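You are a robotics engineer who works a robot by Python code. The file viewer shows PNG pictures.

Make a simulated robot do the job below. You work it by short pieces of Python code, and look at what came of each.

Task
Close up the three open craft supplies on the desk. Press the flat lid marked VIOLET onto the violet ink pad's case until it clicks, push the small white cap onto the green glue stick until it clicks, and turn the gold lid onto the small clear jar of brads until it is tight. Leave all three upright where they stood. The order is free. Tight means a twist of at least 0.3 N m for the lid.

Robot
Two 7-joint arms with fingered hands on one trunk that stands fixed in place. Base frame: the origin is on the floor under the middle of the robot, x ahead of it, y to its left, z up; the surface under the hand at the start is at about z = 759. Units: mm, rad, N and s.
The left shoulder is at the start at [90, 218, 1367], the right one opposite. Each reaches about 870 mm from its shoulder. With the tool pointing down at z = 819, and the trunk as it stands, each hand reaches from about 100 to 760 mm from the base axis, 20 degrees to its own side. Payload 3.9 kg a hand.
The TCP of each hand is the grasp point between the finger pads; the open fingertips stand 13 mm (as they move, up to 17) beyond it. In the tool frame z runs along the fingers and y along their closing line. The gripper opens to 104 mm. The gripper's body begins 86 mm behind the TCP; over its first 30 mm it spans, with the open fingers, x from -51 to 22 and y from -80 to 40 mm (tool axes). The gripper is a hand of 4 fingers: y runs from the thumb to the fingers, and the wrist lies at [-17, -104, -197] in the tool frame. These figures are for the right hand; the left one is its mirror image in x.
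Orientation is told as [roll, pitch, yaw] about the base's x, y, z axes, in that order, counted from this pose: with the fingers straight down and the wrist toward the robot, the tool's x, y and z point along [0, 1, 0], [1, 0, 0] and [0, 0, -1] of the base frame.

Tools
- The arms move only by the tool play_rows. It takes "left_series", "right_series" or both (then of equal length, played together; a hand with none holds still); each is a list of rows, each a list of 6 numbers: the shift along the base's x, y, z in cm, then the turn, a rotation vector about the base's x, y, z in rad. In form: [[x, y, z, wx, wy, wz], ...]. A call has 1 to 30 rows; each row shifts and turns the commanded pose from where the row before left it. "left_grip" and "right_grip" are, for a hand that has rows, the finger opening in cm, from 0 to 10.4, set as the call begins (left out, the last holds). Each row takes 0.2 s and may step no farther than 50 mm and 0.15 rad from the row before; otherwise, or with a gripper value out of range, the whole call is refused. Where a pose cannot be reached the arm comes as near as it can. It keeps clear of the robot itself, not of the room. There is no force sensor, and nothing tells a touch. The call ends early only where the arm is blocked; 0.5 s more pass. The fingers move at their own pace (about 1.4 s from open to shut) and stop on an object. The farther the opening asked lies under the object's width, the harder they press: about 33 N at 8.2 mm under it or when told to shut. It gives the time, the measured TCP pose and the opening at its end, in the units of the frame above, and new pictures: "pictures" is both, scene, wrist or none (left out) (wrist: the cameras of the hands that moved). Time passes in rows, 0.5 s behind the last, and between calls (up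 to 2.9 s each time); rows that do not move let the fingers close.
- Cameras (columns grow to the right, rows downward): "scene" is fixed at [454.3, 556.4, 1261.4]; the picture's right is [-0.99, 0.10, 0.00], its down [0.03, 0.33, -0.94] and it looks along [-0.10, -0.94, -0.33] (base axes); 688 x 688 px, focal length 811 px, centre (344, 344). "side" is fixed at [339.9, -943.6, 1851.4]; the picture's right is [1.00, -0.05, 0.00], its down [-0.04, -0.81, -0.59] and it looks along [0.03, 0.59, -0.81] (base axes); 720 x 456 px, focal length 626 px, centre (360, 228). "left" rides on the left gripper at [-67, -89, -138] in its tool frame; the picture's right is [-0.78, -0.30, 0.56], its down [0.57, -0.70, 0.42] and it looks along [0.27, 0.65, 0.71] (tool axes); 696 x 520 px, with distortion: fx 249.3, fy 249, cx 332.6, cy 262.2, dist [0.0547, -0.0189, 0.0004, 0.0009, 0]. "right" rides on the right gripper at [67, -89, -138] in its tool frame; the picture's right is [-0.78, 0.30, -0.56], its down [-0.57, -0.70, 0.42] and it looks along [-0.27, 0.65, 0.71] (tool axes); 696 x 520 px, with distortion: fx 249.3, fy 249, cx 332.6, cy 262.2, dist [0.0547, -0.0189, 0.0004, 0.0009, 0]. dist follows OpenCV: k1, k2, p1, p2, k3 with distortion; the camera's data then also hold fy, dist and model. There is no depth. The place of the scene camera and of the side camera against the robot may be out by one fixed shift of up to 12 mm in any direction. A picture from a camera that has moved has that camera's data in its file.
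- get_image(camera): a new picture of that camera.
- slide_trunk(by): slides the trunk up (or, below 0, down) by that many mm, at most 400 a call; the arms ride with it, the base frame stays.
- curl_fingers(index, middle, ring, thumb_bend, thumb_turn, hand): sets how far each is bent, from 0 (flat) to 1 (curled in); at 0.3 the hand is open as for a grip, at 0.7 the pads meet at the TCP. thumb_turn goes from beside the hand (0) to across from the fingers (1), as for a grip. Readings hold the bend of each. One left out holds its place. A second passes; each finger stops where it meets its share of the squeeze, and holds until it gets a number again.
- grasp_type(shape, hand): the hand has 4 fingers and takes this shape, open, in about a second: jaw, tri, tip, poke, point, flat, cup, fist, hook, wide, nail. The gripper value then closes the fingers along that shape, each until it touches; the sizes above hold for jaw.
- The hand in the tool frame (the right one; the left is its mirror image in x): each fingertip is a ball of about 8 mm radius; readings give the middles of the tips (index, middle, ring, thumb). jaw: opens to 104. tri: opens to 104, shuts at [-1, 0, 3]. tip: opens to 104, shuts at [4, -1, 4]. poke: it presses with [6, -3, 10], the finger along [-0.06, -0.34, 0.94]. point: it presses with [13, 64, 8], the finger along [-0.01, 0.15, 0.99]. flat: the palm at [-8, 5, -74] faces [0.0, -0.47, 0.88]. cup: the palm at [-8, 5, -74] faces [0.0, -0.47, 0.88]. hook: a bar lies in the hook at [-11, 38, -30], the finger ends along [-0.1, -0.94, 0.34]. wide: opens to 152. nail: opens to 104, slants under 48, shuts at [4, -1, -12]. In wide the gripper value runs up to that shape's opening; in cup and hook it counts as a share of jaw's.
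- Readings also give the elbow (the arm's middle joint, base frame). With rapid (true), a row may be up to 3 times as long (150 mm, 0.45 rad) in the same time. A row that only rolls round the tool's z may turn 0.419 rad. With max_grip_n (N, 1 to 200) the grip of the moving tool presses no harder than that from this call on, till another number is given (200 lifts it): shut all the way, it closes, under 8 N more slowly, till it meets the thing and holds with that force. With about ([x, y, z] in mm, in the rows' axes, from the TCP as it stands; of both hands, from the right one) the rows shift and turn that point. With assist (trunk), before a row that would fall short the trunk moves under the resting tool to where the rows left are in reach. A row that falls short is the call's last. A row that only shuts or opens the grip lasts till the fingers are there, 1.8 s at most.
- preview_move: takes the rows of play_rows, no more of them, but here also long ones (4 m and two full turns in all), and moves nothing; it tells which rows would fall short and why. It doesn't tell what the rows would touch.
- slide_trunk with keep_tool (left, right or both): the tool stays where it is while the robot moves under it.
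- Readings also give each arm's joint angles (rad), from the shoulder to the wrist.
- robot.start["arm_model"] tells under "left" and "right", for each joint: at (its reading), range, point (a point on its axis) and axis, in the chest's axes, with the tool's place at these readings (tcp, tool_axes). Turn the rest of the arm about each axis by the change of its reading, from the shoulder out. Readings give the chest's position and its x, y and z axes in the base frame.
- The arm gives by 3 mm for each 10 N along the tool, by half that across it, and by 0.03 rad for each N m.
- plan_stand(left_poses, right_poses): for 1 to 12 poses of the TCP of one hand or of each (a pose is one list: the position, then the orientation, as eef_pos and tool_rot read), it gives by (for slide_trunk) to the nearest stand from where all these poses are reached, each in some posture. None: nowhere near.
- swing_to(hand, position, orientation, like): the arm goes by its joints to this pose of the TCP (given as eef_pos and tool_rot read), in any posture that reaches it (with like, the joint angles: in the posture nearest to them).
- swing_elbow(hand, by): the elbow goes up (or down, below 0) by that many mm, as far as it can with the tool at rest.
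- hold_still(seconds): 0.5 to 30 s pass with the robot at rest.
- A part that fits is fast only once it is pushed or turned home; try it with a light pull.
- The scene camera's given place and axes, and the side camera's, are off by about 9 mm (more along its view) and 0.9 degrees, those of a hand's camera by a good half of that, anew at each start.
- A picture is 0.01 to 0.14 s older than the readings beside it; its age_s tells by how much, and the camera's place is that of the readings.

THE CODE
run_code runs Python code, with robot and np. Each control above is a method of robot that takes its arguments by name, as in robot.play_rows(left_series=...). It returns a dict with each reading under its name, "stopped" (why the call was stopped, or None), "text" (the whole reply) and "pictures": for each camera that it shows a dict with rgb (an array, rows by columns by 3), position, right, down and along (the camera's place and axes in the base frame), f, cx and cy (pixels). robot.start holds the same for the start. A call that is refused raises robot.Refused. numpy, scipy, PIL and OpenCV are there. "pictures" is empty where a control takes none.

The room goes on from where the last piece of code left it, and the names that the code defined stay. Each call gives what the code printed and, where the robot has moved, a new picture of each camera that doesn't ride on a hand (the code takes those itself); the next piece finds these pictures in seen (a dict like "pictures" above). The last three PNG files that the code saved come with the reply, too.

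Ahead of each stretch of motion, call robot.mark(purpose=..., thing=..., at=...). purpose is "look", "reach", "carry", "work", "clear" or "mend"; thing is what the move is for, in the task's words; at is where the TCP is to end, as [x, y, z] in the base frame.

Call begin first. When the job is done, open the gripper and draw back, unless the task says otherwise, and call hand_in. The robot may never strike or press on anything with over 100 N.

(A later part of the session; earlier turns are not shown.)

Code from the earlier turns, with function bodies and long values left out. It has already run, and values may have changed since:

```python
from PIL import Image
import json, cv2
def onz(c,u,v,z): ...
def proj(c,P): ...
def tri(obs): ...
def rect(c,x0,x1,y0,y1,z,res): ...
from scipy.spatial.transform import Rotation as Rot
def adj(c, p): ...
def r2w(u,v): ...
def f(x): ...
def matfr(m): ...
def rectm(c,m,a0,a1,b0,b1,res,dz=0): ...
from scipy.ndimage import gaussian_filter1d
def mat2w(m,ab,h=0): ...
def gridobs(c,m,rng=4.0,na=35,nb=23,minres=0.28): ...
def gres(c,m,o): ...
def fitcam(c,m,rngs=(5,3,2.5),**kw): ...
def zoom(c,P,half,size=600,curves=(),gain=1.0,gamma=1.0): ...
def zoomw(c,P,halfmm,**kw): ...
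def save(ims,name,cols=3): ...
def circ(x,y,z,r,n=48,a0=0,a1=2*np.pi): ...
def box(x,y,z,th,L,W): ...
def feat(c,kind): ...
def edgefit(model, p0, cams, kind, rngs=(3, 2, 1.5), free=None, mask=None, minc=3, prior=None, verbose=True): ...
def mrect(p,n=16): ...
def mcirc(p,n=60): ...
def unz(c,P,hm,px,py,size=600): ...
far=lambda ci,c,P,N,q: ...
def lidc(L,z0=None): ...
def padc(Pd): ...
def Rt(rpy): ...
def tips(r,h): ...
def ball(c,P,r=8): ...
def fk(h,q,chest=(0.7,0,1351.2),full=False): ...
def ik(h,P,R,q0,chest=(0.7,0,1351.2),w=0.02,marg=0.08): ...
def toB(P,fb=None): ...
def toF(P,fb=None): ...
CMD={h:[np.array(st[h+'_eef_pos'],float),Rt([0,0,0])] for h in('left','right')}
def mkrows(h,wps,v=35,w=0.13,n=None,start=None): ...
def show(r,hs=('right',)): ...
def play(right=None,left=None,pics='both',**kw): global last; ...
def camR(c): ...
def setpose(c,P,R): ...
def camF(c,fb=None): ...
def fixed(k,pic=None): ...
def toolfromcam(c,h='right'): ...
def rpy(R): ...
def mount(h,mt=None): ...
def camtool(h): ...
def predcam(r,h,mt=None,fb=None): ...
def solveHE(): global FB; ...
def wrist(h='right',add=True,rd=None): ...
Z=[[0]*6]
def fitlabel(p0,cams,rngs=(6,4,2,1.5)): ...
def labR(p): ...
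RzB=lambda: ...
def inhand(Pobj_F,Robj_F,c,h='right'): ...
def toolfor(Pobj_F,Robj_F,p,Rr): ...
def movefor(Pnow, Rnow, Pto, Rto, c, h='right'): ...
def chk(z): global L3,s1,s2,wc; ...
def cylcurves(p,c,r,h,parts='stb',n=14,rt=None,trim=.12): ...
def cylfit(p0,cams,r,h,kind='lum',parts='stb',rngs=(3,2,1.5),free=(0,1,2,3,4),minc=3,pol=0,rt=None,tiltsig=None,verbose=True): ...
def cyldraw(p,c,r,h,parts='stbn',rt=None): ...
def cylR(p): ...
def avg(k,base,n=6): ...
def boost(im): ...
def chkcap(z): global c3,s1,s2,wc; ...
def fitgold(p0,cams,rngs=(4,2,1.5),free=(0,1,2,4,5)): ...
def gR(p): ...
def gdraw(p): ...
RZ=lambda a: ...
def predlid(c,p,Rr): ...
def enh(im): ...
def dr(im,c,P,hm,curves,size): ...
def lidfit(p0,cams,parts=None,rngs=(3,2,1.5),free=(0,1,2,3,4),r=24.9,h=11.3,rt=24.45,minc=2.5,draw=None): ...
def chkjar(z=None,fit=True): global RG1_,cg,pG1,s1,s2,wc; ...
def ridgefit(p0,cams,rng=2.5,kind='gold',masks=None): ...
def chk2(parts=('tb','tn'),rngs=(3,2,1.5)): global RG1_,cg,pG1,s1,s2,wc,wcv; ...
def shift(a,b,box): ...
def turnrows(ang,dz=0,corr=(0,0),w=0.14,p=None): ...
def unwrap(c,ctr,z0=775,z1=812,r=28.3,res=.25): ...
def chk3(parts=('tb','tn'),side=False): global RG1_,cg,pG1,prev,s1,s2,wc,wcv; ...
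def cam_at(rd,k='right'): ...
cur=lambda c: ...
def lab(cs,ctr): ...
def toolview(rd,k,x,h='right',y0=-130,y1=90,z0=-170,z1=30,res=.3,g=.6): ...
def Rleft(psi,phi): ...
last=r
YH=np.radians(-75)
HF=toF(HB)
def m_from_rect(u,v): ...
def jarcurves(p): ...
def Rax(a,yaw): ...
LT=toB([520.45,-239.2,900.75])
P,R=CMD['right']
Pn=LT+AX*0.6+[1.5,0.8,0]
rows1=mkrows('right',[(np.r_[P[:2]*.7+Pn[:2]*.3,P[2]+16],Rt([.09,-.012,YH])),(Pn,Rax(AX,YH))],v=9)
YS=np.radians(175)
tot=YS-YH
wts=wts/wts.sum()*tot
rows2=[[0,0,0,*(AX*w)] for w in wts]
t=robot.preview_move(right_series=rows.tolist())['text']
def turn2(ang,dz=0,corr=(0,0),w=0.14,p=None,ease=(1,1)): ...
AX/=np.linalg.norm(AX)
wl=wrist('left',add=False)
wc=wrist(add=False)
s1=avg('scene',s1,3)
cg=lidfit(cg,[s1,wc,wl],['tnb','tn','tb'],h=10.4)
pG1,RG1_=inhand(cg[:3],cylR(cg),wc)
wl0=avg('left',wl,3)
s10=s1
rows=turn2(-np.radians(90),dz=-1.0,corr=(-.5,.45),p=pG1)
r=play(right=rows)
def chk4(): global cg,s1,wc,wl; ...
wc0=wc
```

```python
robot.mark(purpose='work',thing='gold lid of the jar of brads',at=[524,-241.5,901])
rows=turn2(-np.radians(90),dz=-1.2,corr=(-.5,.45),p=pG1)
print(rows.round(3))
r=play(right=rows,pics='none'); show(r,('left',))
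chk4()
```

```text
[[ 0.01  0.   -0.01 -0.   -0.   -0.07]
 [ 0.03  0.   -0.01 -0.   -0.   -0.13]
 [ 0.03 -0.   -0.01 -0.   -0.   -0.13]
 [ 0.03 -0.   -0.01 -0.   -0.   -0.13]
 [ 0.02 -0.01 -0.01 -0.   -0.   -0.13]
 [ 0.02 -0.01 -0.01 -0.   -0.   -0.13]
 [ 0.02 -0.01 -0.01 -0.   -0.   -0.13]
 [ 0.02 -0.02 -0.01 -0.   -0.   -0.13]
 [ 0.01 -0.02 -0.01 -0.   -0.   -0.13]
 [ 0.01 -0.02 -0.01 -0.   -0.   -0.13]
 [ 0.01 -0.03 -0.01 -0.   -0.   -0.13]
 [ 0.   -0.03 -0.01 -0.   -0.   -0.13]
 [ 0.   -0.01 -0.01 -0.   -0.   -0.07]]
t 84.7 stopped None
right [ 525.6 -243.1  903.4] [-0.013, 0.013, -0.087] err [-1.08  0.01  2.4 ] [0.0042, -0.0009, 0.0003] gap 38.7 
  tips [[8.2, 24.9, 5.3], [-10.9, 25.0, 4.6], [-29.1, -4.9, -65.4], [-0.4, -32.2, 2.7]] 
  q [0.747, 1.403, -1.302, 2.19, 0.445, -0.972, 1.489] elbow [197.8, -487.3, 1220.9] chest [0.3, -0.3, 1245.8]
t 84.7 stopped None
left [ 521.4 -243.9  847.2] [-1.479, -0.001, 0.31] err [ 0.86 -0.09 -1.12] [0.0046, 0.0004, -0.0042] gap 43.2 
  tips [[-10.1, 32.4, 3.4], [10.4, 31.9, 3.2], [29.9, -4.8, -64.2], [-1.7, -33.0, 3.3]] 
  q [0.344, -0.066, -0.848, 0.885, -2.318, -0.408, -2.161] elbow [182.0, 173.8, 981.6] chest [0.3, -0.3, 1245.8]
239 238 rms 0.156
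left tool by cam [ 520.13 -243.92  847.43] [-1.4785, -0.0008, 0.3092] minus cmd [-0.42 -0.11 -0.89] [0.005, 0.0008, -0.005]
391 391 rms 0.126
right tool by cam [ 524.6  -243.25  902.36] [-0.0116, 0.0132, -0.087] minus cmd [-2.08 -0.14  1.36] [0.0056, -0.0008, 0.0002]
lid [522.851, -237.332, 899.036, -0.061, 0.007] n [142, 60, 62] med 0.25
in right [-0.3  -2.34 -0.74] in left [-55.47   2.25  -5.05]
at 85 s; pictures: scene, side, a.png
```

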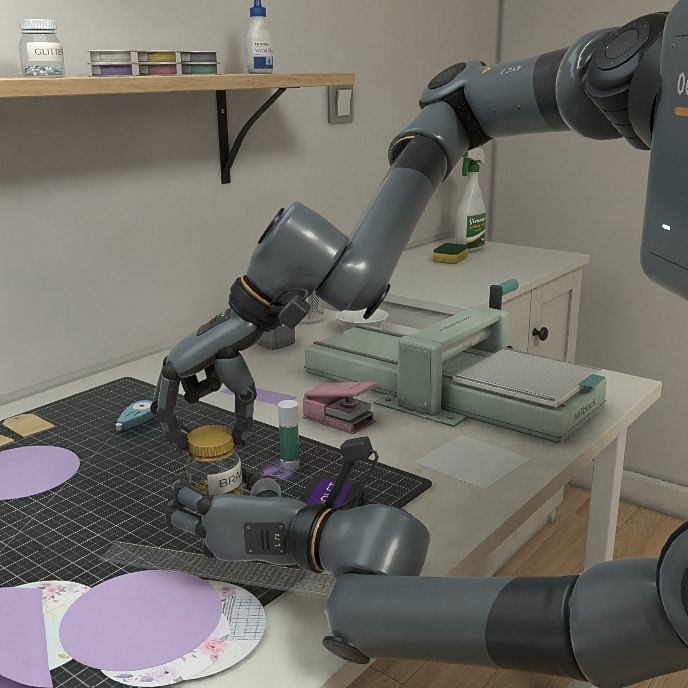

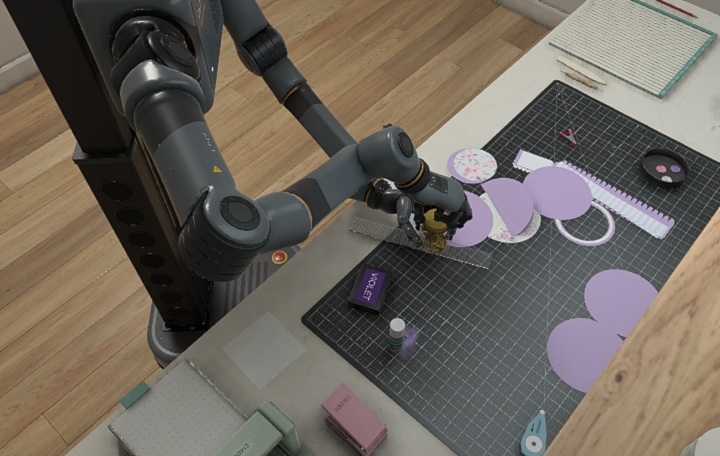

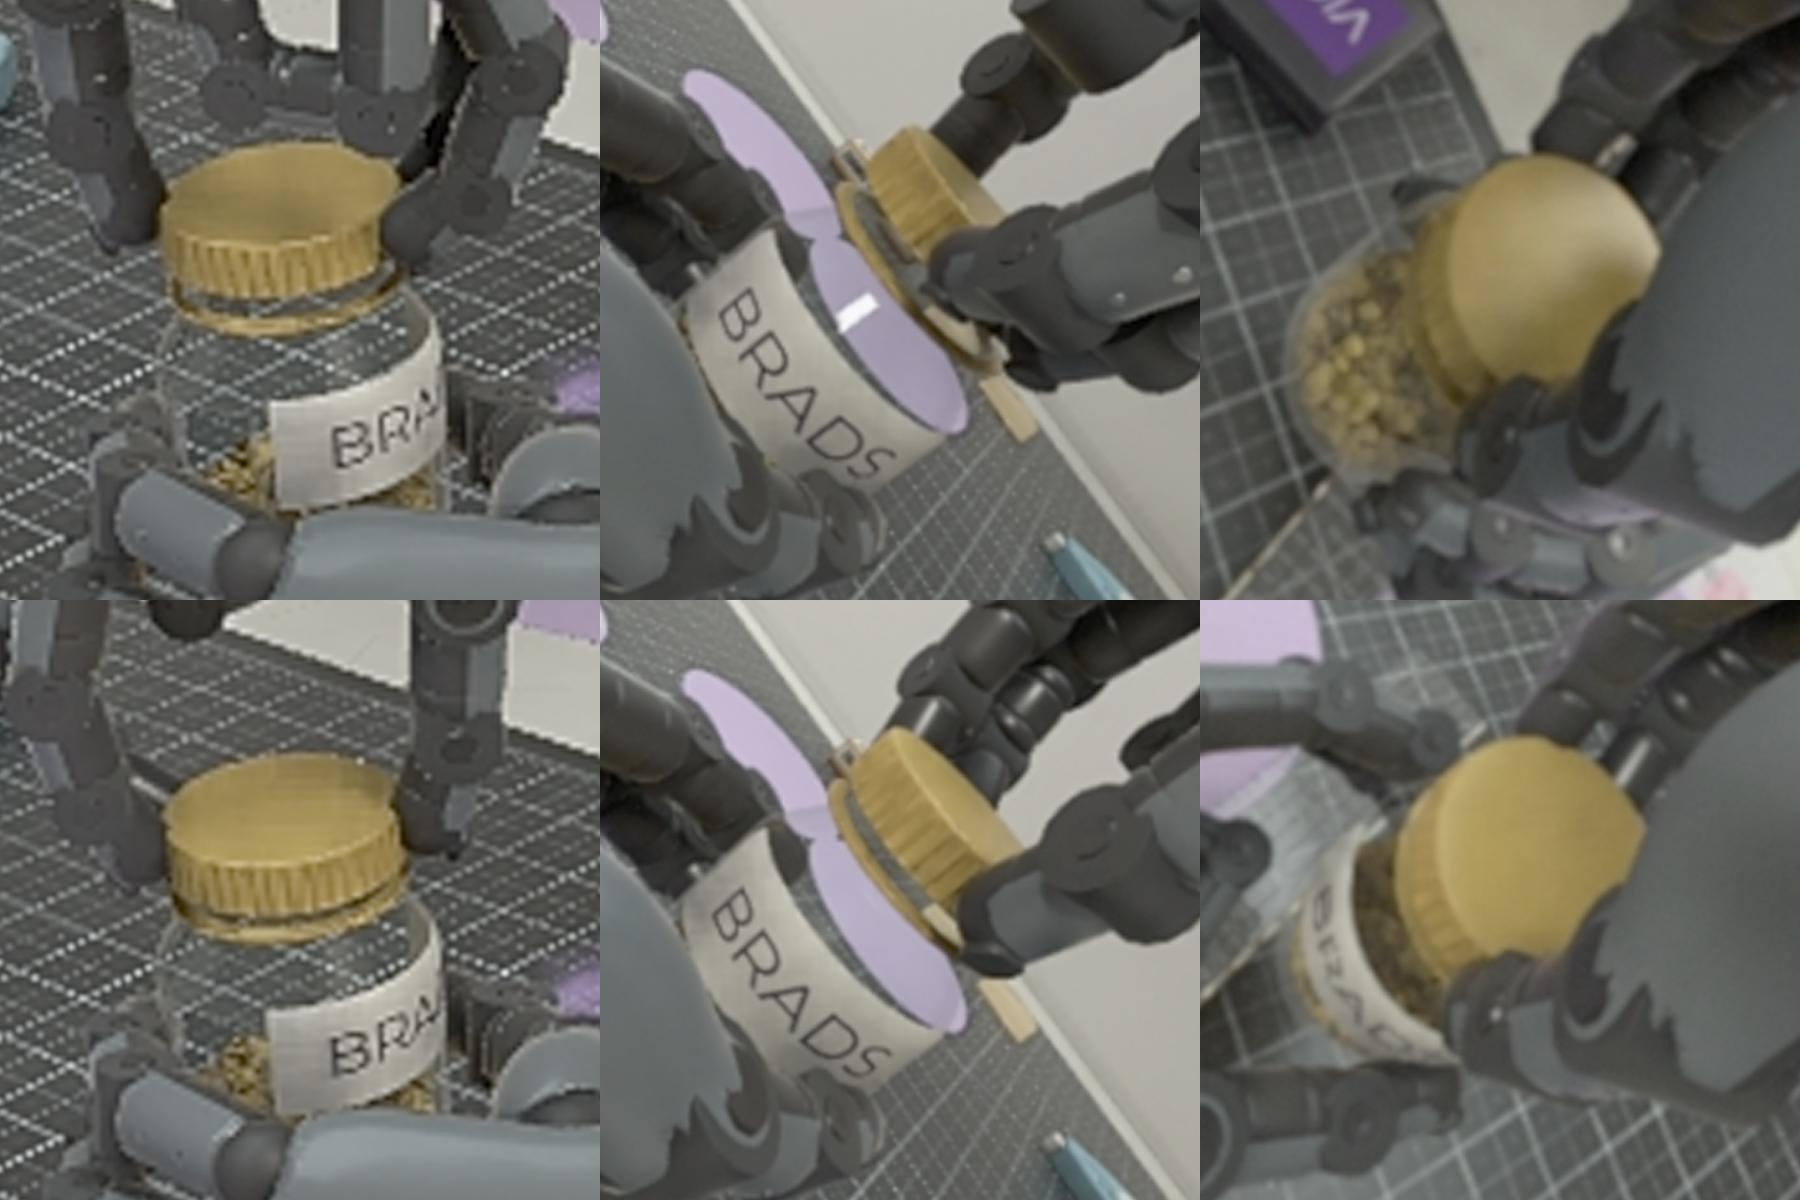

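```python
print([l for l in last['text'].split('\n') if 'allow' in l])
for a in (80,95,110):
    rows=turn2(-np.radians(a),dz=-0.7,corr=(0,0),p=pG1)
    print(a,robot.preview_move(right_series=rows.tolist())['text'][:600])
```

```text
["right joints allow a turn about the tool's z of: [1.745, -0.698]"]
80 every row is in reach
right fingertips at the last pose, as now bent (base frame): [[534.0, -270.0, 897.0], [514.0, -272.0, 897.0], [493.0, -242.0, 966.0], [520.0, -214.0, 897.0]]
95 every row is in reach
right fingertips at the last pose, as now bent (base frame): [[527.0, -272.0, 897.0], [507.0, -269.0, 897.0], [494.0, -235.0, 965.0], [528.0, -214.0, 897.0]]
110 every row is in reach
right fingertips at the last pose, as now bent (base frame): [[519.0, -272.0, 898.0], [501.0, -264.0, 898.0], [497.0, -228.0, 966.0], [535.0, -217.0, 898.0]]
at 85 s; pictures: scene, side
```

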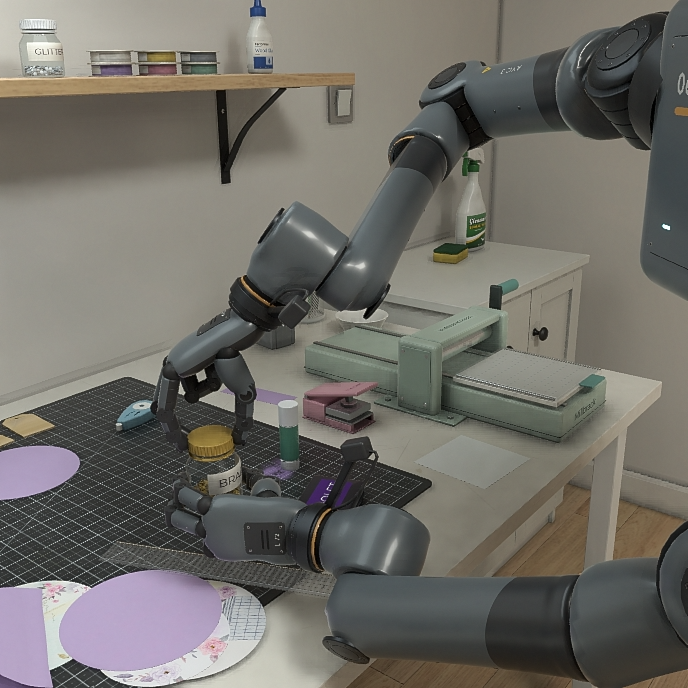

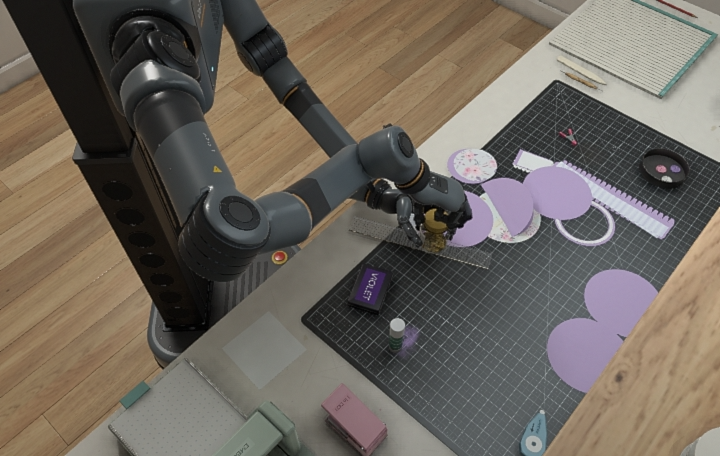

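```python
rows=turn2(-np.radians(95),dz=-0.6,corr=(0,.3),p=pG1)
r=play(right=rows,pics='none'); show(r,('left',))
chk4()
```

```text
t 87.5 stopped None
right [ 522.8 -246.8  901.7] [0.0, -0.022, -1.731] err [-1.66 -1.37  1.23] [-0.0063, -0.0018, 0.0142] gap 38.6 
  tips [[8.5, 24.3, 4.2], [-10.9, 25.0, 4.6], [-29.1, -4.9, -65.4], [-2.7, -32.6, 2.5]] 
  q [0.942, 0.908, -1.244, 1.838, 0.997, -2.009, 2.822] elbow [297.7, -398.2, 1161.9] chest [0.2, -0.3, 1246.0]
t 87.5 stopped None
left [ 520.4 -244.4  847.3] [-1.484, 0.002, 0.299] err [-0.14 -0.59 -1.02] [-0.0011, 0.0018, -0.0152] gap 42.6 
  tips [[-9.6, 31.3, 3.6], [11.2, 33.4, 5.0], [29.9, -4.8, -64.2], [1.0, -33.1, 3.4]] 
  q [0.354, -0.058, -0.86, 0.885, -2.32, -0.41, -2.138] elbow [187.8, 177.5, 980.4] chest [0.2, -0.3, 1246.0]
241 240 rms 0.135
left tool by cam [ 519.26 -244.29  848.26] [-1.4849, -0.0003, 0.2988] minus cmd [-1.28 -0.48 -0.07] [-0.0013, -0.0007, -0.0154]
364 364 rms 0.123
right tool by cam [ 522.88 -246.54  901.38] [0.001, -0.0222, -1.7291] minus cmd [-1.57 -1.11  0.91] [-0.0067, -0.0028, 0.0162]
lid [519.951, -237.564, 898.212, -0.055, -0.026] n [93, 61, 86] med 0.21
in right [-3.95 -2.37 -0.98] in left [-53.79   0.32  -5.31]
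at 88 s; pictures: scene, side, a.png
```

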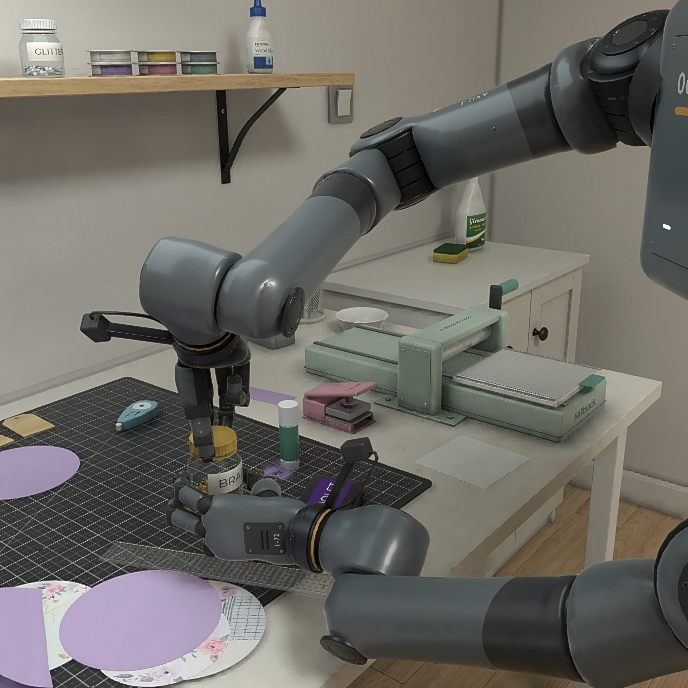

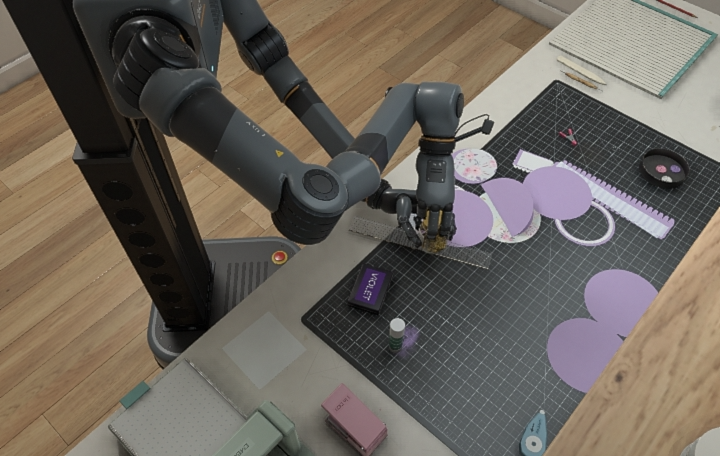

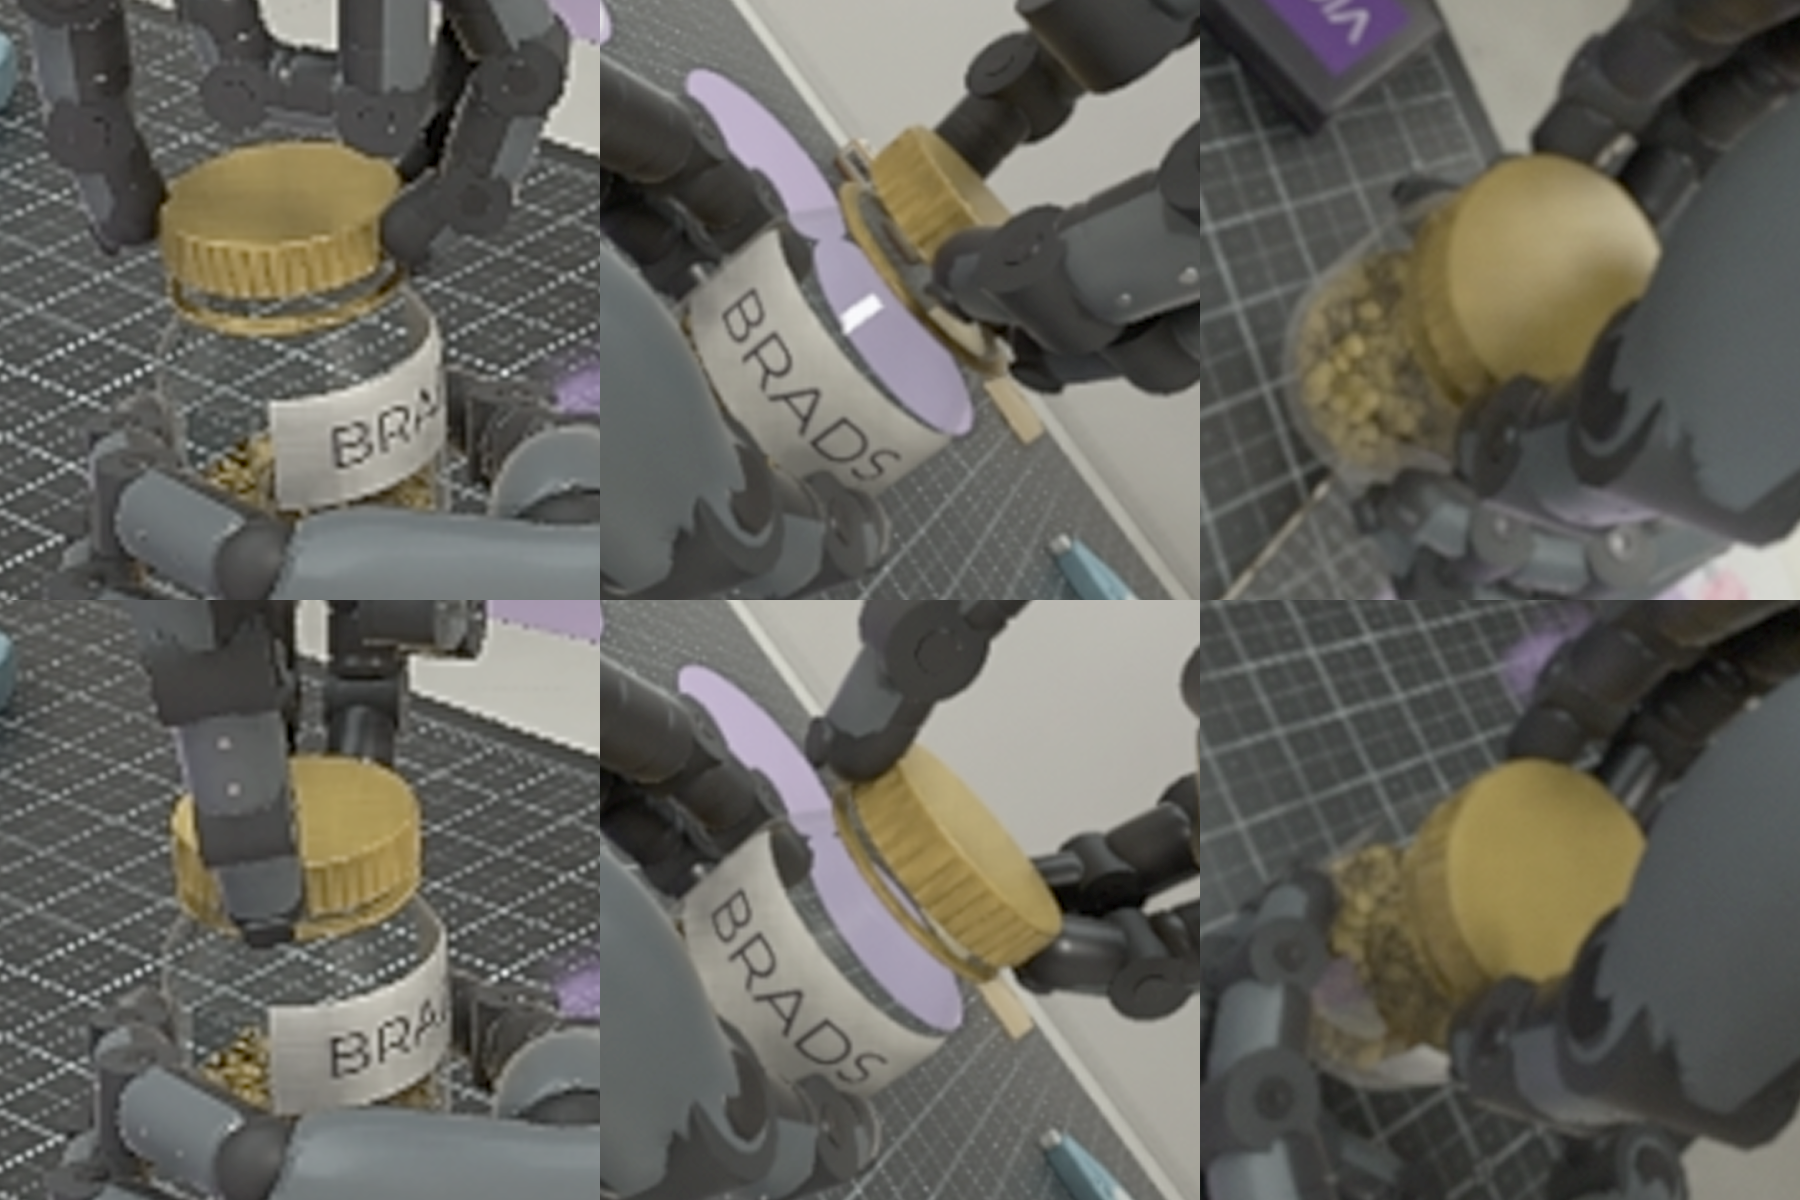

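```python
print([l for l in last['text'].split('\n') if 'allow' in l])
print([ (j['range']) for j in robot.start['arm_model']['right']['joints']] if 'joints' in robot.start['arm_model']['right'] else robot.start['arm_model']['right'])
for a in (10,15,25,40):
    rows=turn2(-np.radians(a),dz=0,corr=(0,0),p=np.array([-3.,-2.4,-1]),w=0.05)
    print(a,robot.preview_move(right_series=rows.tolist())['text'][:400])
wl275,wc275,s275=wl,wc,s1
sd=avg('side',fixed('side'),3)
save([zoomw(c,HF+[0,0,66],36,gamma=.7) for c in (s1,wl,wc)],'a.png')
```

```text
["right joints allow a turn about the tool's z of: [0.175, -2.443]"]
{'at': [-0.84806, 0.67876, 0.05306, 2.49565, 0.3735, -0.92014, 0.34226], 'range': [[-1.15192, 2.96706], [-0.40143, 2.56563], [-2.56563, 2.56563], [0.03491, 2.51327], [-2.86234, 2.86234], [-2.00713, 2.00713], [-3.00197, 3.00197]], 'point': [[69.8, -153.4, 0.1], [54.4, -220.9, 6.7], [-6.0, -267.3, -34.7], [-127.0, -383.4, -151.9], [-18.4, -370.1, -180.5], [221.3, -366.0, -175.6], [254.4, -365.9, -219.5]], 'axis': [[0.0, -0.9553, 0.2956], [-0.6615, 0.2217, 0.7164], [-0.6968, -0.535, -0.4778], [0.2419, -0.8024, 0.5456], [0.9629, 0.2679, -0.0328], [0.2689, -0.9416, 0.2024], [0.6018, 0.0002, -0.7987]], 'slides': [False, False, False, False, False, False, False], 'tcp': [325.8, -349.2, -372.2], 'tool_axes': [[-0.001, 1.0, -0.0005], [1.0, 0.001, -0.0001], [-0.0001, -0.0005, -1.0]]}
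10 every row is in reach
right fingertips at the last pose, as now bent (base frame): [[522.0, -272.0, 898.0], [503.0, -266.0, 898.0], [495.0, -230.0, 966.0], [530.0, -214.0, 898.0]]
15 every row is in reach
right fingertips at the last pose, as now bent (base frame): [[519.0, -272.0, 898.0], [501.0, -264.0, 898.0], [497.0, -228.0, 966.0], [533.0, -215.0, 898.0]]
25 every row is in reach
right fingertips at the last pose, as now bent (base frame): [[514.0, -271.0, 898.0], [497.0, -261.0, 898.0], [499.0, -224.0, 966.0], [537.0, -218.0, 898.0]]
40 right hand would fall short: row 13 (row 13: joint 3, 7 at its end (1 is at the shoulder); short by 2.0 mm and 0.052 rad; another posture of the arm reaches the last pose; with assist the robot looks for a place from which the rows are in reach)
right fingertips at the last pose, as now bent (base frame): [[507.0, -269.0, 898.0], [493.0, -254.0, 898.0], [504.0, -219.0, 966.0], [543.0, -223.0, 898.
at 88 s; pictures: scene, side, a.png
```

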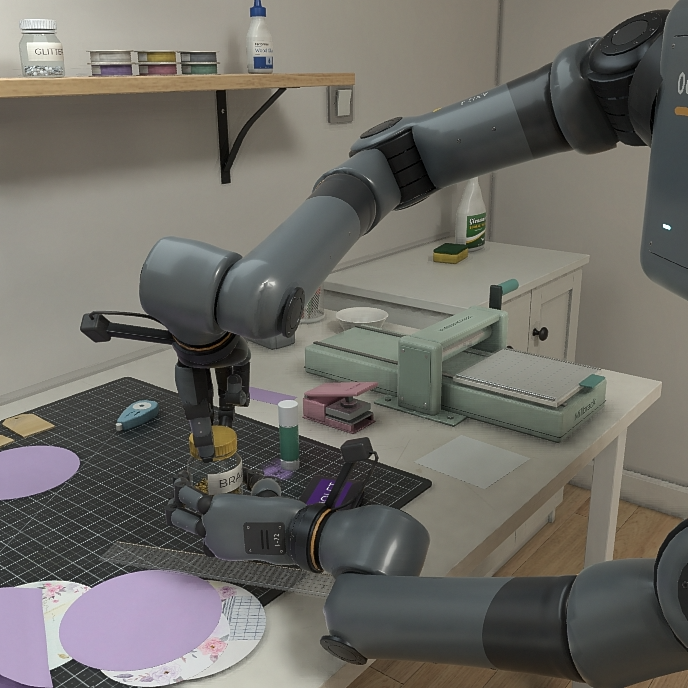

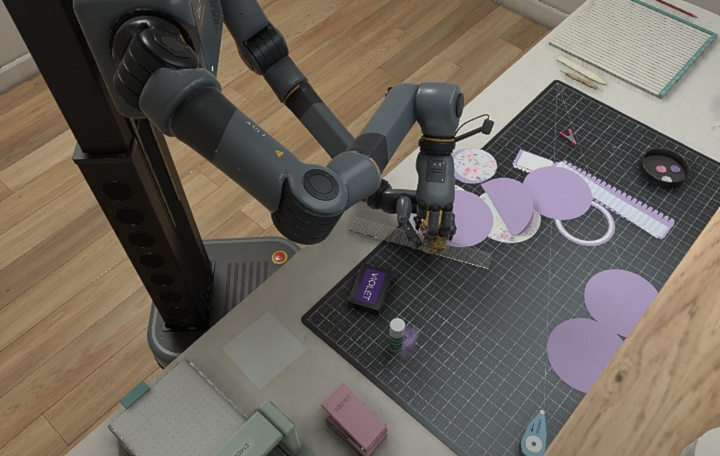

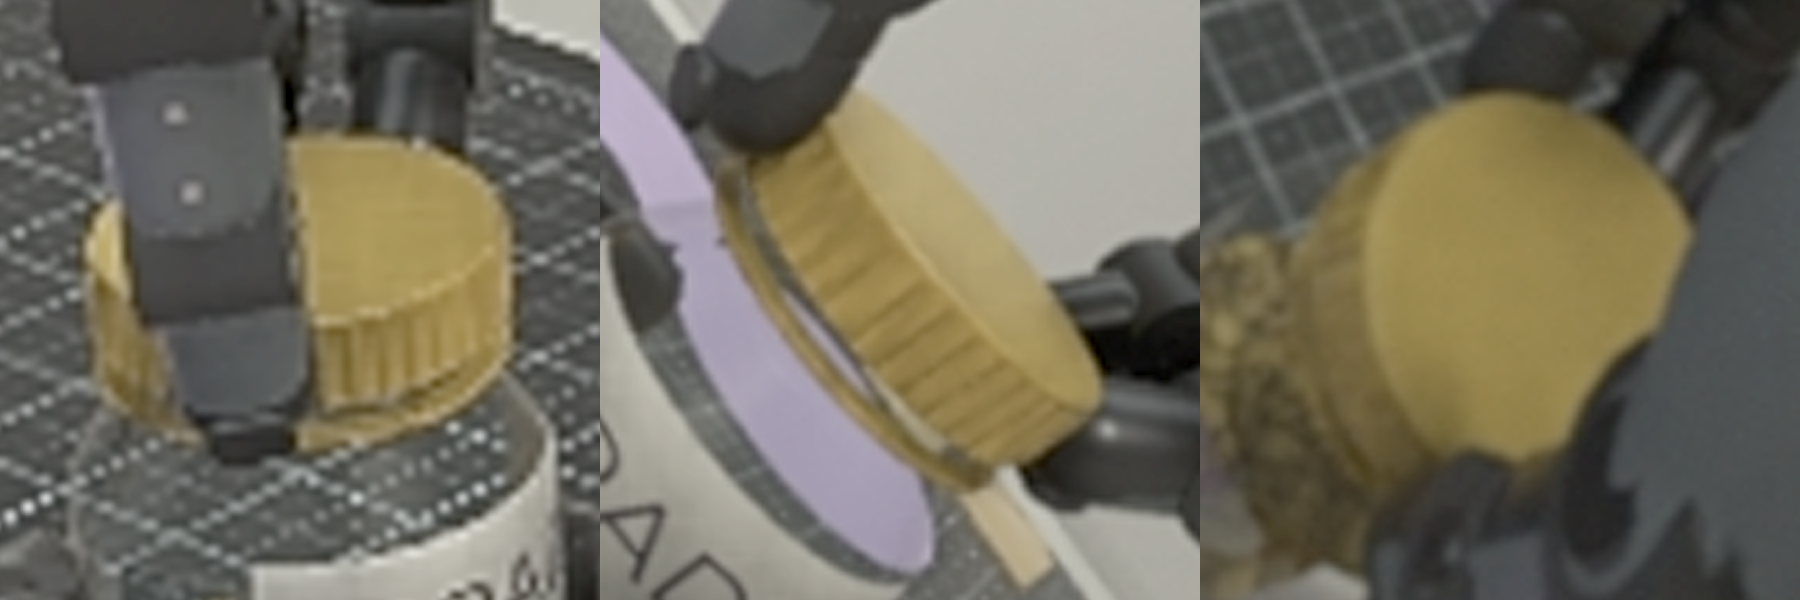

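```python
pG2=np.array([-3.,-2.4,-1])
rows=np.vstack([Z,Z,turn2(-np.radians(10),dz=0.3,corr=(0.3,0),p=pG2,w=0.05)])
r=play(right=rows,pics='none',max_grip_n=25); show(r,('left',))
chk4()
save([zoomw(c,HF+[0,0,55],50,gamma=.7) for c in (s275,wl275,wc275,s1,wl,wc)],'a.png')
```

```text
t 89.2 stopped None
right [ 520.5 -245.7  902.2] [0.002, -0.018, -1.894] err [-3.72  0.13  1.41] [-0.0014, -0.0006, 0.0257] gap 34.6 
  tips [[8.5, 24.3, 4.2], [-10.9, 25.0, 4.6], [-29.1, -4.9, -65.4], [-3.1, -31.3, 2.5]] 
  q [1.005, 0.899, -1.274, 1.785, 1.143, -2.011, 2.976] elbow [307.5, -392.7, 1173.9] chest [0.3, -1.9, 1246.0]
t 89.2 stopped None
left [ 519.9 -244.3  847.5] [-1.487, 0.0, 0.291] err [-0.64 -0.49 -0.82] [-0.0033, -0.001, -0.0232] gap 43.2 
  tips [[-9.7, 33.1, 3.2], [11.2, 33.4, 5.0], [29.9, -4.8, -64.2], [1.0, -33.1, 3.4]] 
  q [0.354, -0.049, -0.862, 0.899, -2.318, -0.4, -2.138] elbow [186.0, 179.4, 983.4] chest [0.3, -1.9, 1246.0]
236 234 rms 0.142
left tool by cam [ 518.78 -244.14  848.45] [-1.4847, -0.0, 0.292] minus cmd [-1.76 -0.33  0.13] [-0.0011, -0.0004, -0.0222]
381 381 rms 0.102
right tool by cam [ 521.91 -246.42  901.61] [0.0024, -0.0165, -1.8943] minus cmd [-2.31 -0.59  0.83] [-0.0001, -0.0015, 0.0255]
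lid [519.469, -236.866, 898.441, -0.059, -0.026] n [88, 58, 84] med 0.22
in right [-4.01 -2.4  -0.97] in left [-53.78   0.46  -5.85]
at 89 s; pictures: scene, side, a.png
```

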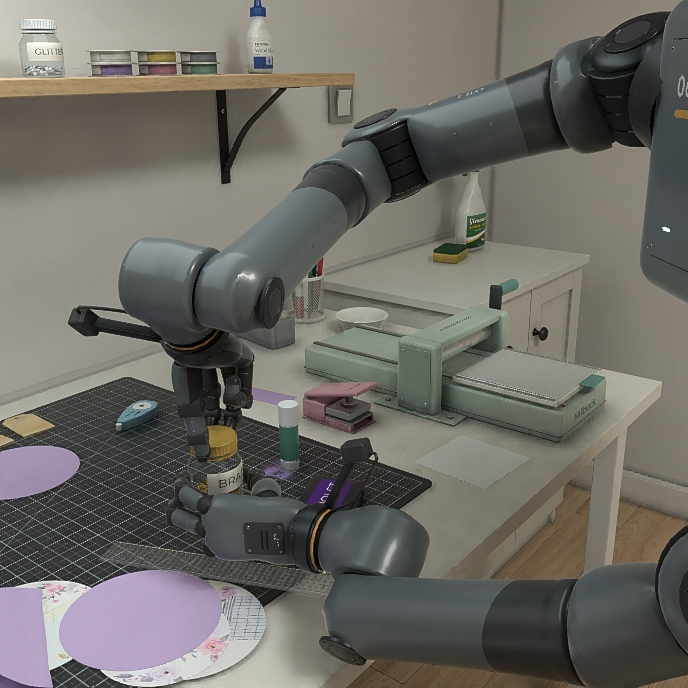

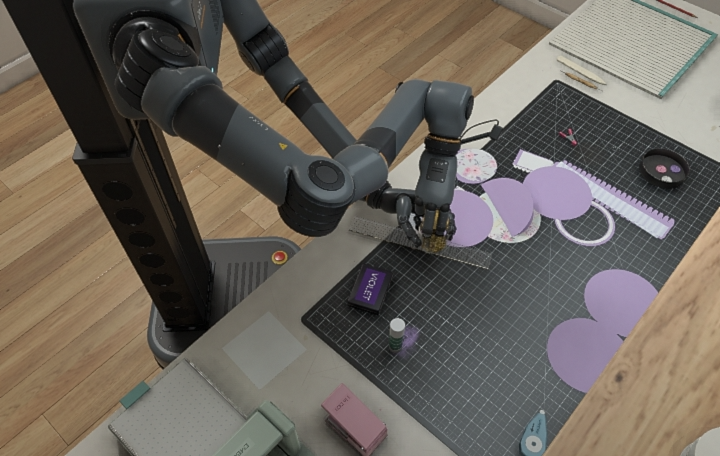

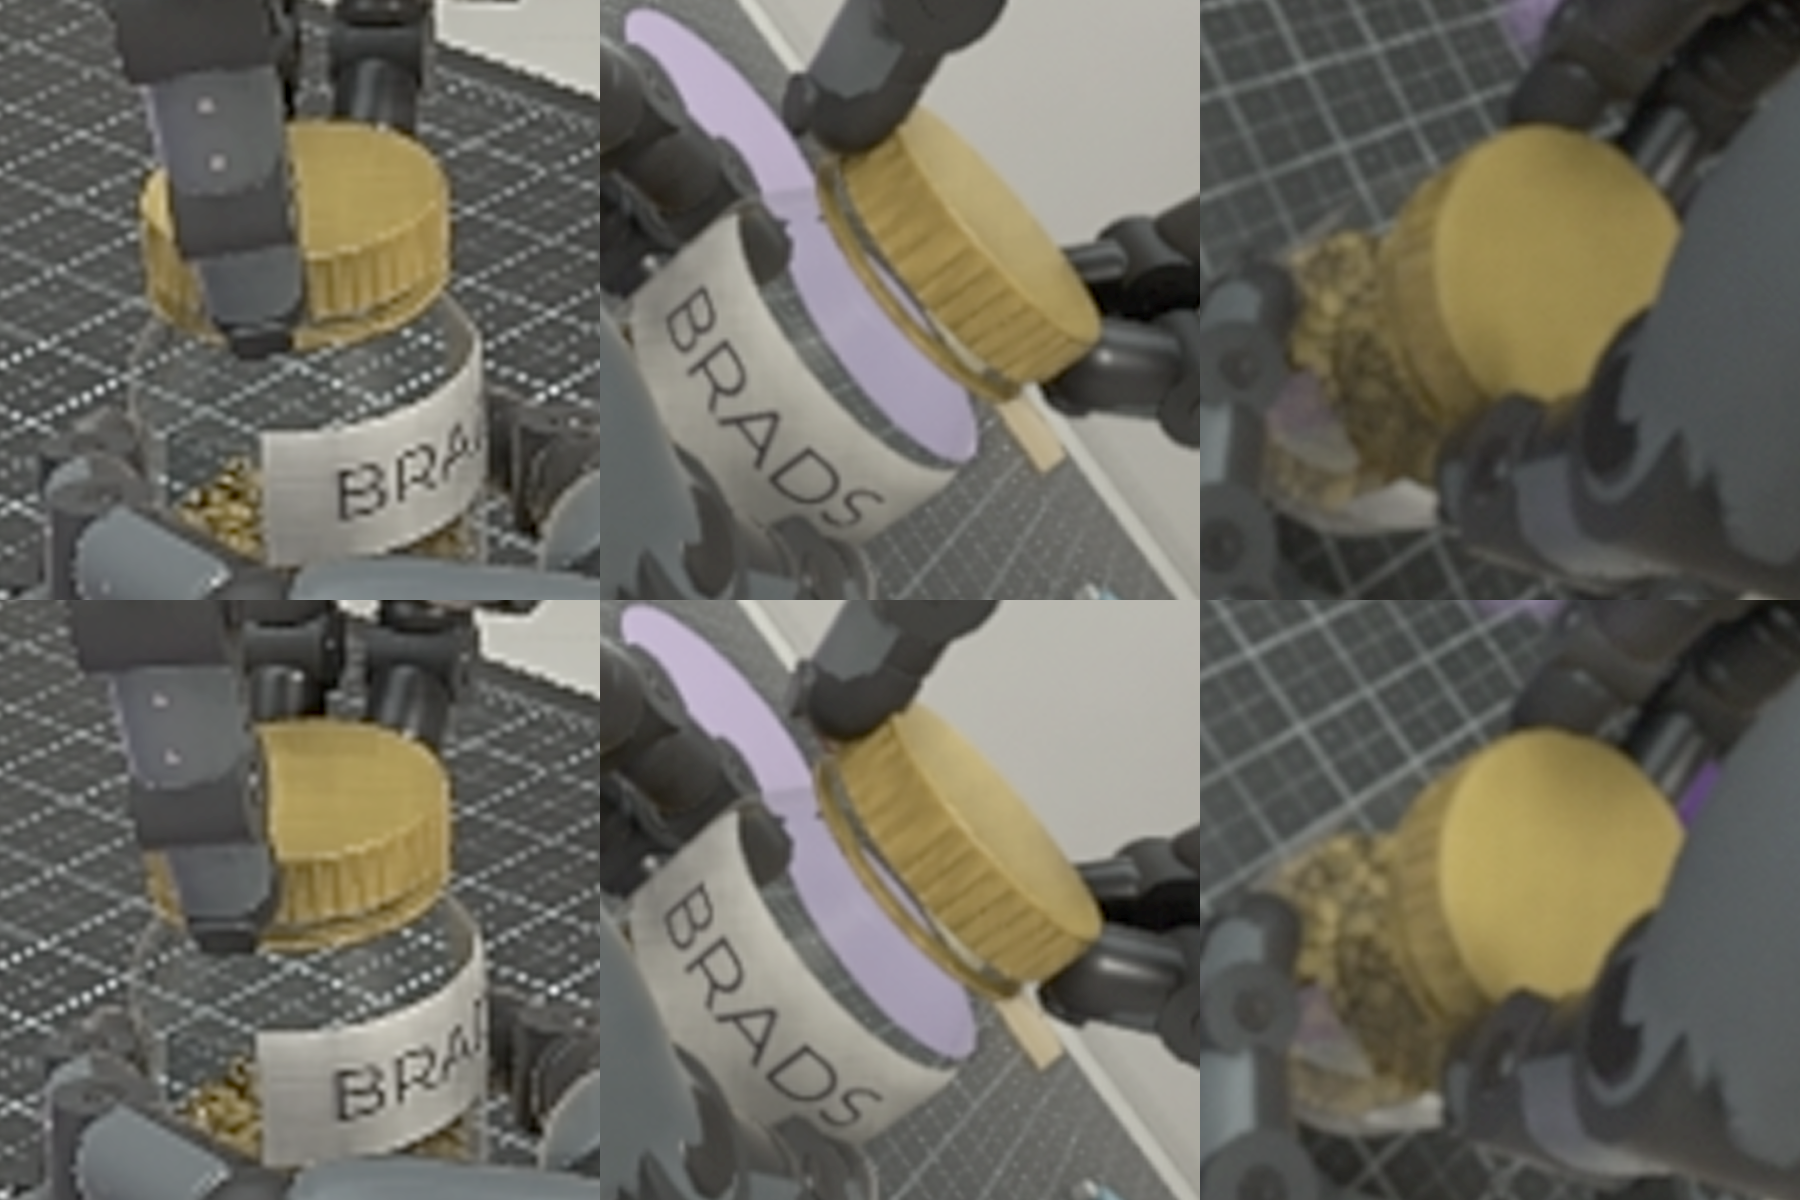

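```python
def unw(c,p,z0,z1,r,res=.2,dth=.25):
    th=np.radians(np.arange(0,360,dth)); zs=np.arange(z1,z0,-res); T,Zz=np.meshgrid(th,zs)
    P=np.stack([r*np.cos(T),r*np.sin(T),Zz],-1).reshape(-1,3)@cylR(p).T+p[:3]; uv=proj(c,P).astype(np.float32)
    return cv2.remap(c['rgb'],uv[:,0].reshape(T.shape),uv[:,1].reshape(T.shape),cv2.INTER_CUBIC)
p275=np.array([519.951,-237.564,898.212,-0.055,-0.026]); p285=cg.copy()
ims=[]
for cA,cB in((wl275,wl),(s275,s1)):
    for c,p in((cA,p275),(cB,p285)):
        ims.append(unw(c,p,-18,2,25.1)[:,240:1000])
for c,p in((wl275,p275),(wl,p285)):
    ims.append(unw(c,p,-52,-28,28.6)[:,240:1000])
im=np.vstack(ims); Image.fromarray(cv2.resize(im,None,fx=2,fy=2,interpolation=cv2.INTER_CUBIC)).save('a.png')
def xc(a,b,rows,cols):
    A=a[rows].astype(float).mean((0,2)); B=b[rows].astype(float).mean((0,2))
    A-=gaussian_filter1d(A,14); B-=gaussian_filter1d(B,14)
    return [(s*.25,round(float(np.corrcoef(A[cols],B[cols.start+s:cols.stop+s])[0,1]),2)) for s in range(-48,17,2)]
print(xc(ims[0],ims[1],slice(25,55),slice(360,600)))
print(xc(ims[4],ims[5],slice(30,90),slice(300,600)))
```

```text
[(-12.0, -0.55), (-11.5, -0.54), (-11.0, -0.52), (-10.5, -0.46), (-10.0, -0.35), (-9.5, -0.15), (-9.0, 0.14), (-8.5, 0.46), (-8.0, 0.74), (-7.5, 0.88), (-7.0, 0.84), (-6.5, 0.62), (-6.0, 0.32), (-5.5, -0.0), (-5.0, -0.26), (-4.5, -0.43), (-4.0, -0.51), (-3.5, -0.54), (-3.0, -0.53), (-2.5, -0.48), (-2.0, -0.39), (-1.5, -0.24), (-1.0, -0.02), (-0.5, 0.27), (0.0, 0.57), (0.5, 0.82), (1.0, 0.95), (1.5, 0.91), (2.0, 0.71), (2.5, 0.42), (3.0, 0.1), (3.5, -0.18), (4.0, -0.39)]
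[(-12.0, 0.18), (-11.5, 0.21), (-11.0, 0.22), (-10.5, 0.21), (-10.0, 0.18), (-9.5, 0.14), (-9.0, 0.08), (-8.5, 0.01), (-8.0, -0.08), (-7.5, -0.18), (-7.0, -0.29), (-6.5, -0.4), (-6.0, -0.5), (-5.5, -0.56), (-5.0, -0.57), (-4.5, -0.51), (-4.0, -0.36), (-3.5, -0.11), (-3.0, 0.21), (-2.5, 0.54), (-2.0, 0.83), (-1.5, 0.98), (-1.0, 0.96), (-0.5, 0.77), (0.0, 0.46), (0.5, 0.13), (1.0, -0.16), (1.5, -0.38), (2.0, -0.5), (2.5, -0.53), (3.0, -0.5), (3.5, -0.42), (4.0, -0.32)]
at 89 s; pictures: a.png
```

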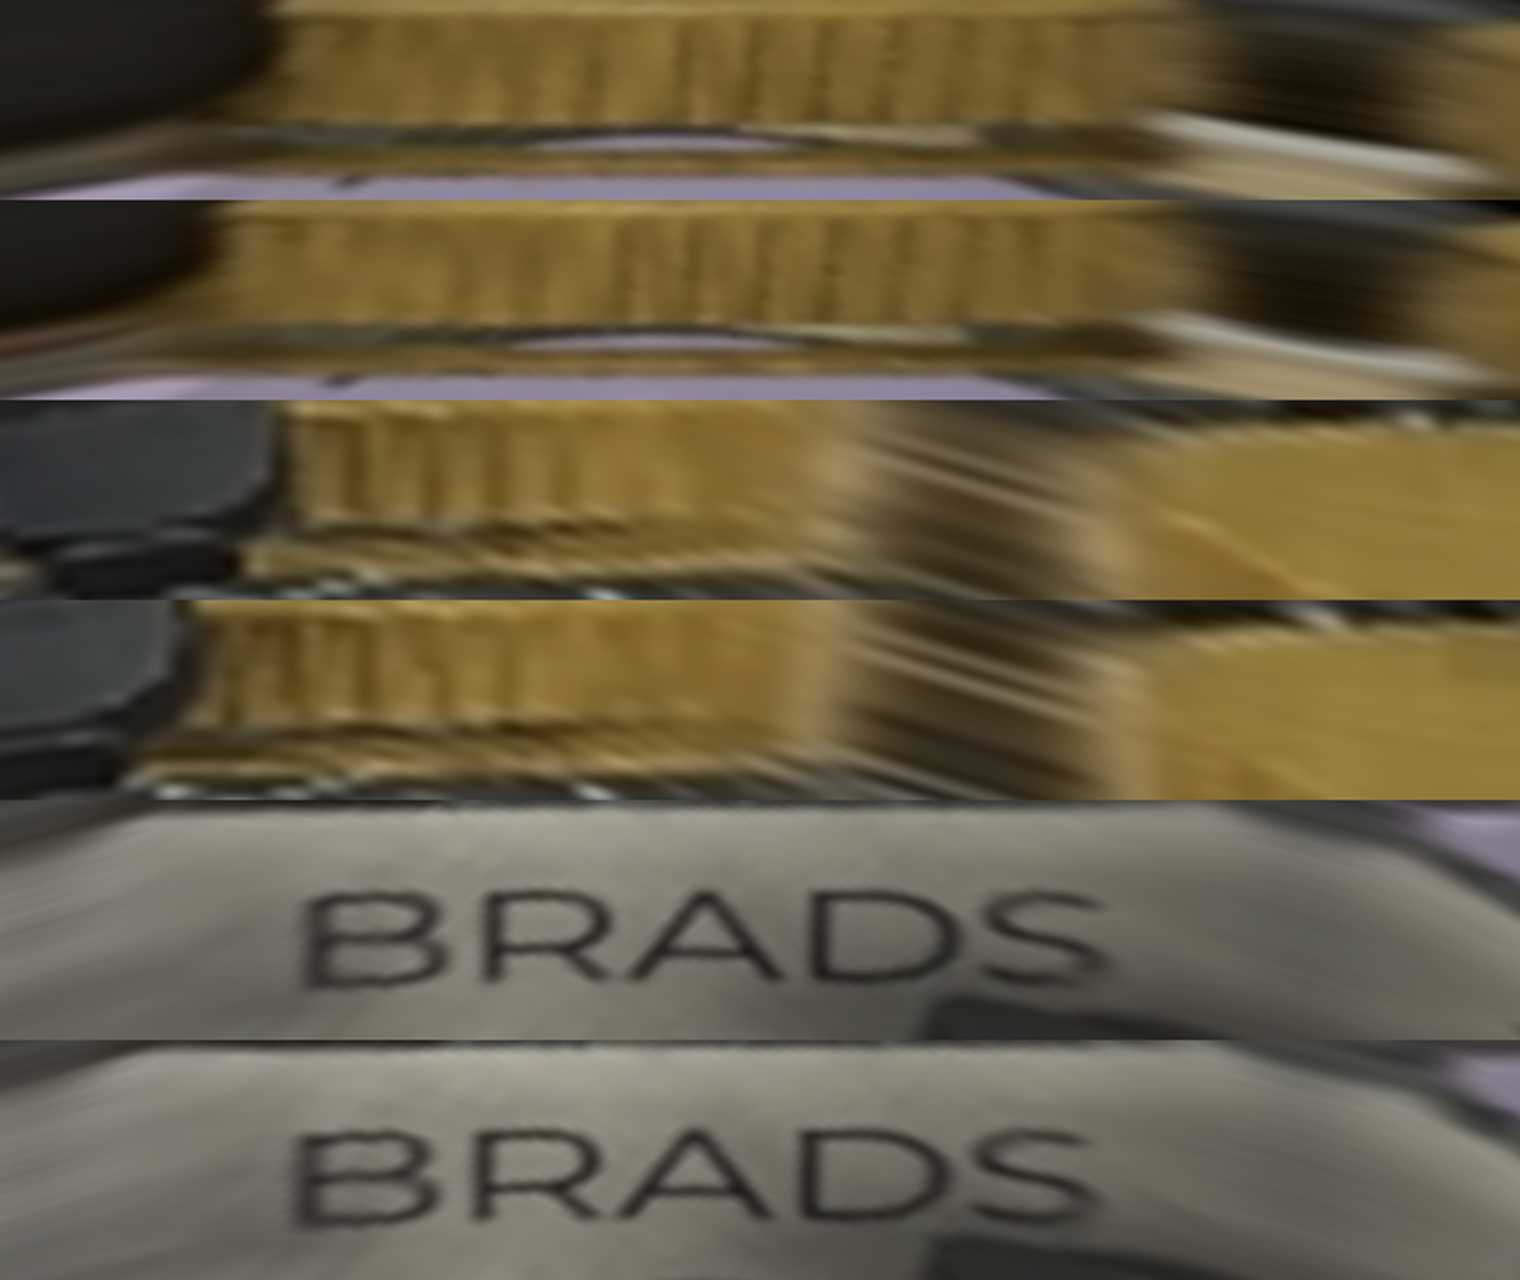

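```python
Pr,Rr=toolfromcam(wc,'right')
tips=np.array(last['right_fingertips'])[[0,1,3]]
TF=[toF(Pr+Rr@t) for t in tips]
Rj=cylR(cg)
for t in TF:
    l=Rj.T@(t-cg[:3]); print('tip radial',np.hypot(*l[:2]).round(1),'below lid top',-l[2].round(1),'az',np.degrees(np.arctan2(l[1],l[0])).round(0))
wl=avg('left',wl,8); wc=avg('right',wc,6); s1=avg('scene',s1,6); sd=avg('side',fixed('side'),6)
save([zoomw(wl,TF[2]-[0,0,6],20,gamma=.6),zoomw(wl,TF[1]-[0,0,6],22,gamma=.6),zoomw(s1,TF[2]-[0,0,6],22,gamma=.6),zoomw(wc,TF[2]-[0,0,6],22,gamma=.6),zoomw(wc,TF[0]-[0,0,6],25,gamma=.6),zoomw(sd,cg[:3]-[0,0,10],50,gamma=.6)],'a.png')
```

```text
tip radial 29.2 below lid top 6.5 az -83.0
tip radial 28.1 below lid top 6.1 az -123.0
tip radial 29.0 below lid top 2.6 az 70.0
at 89 s; pictures: a.png
```

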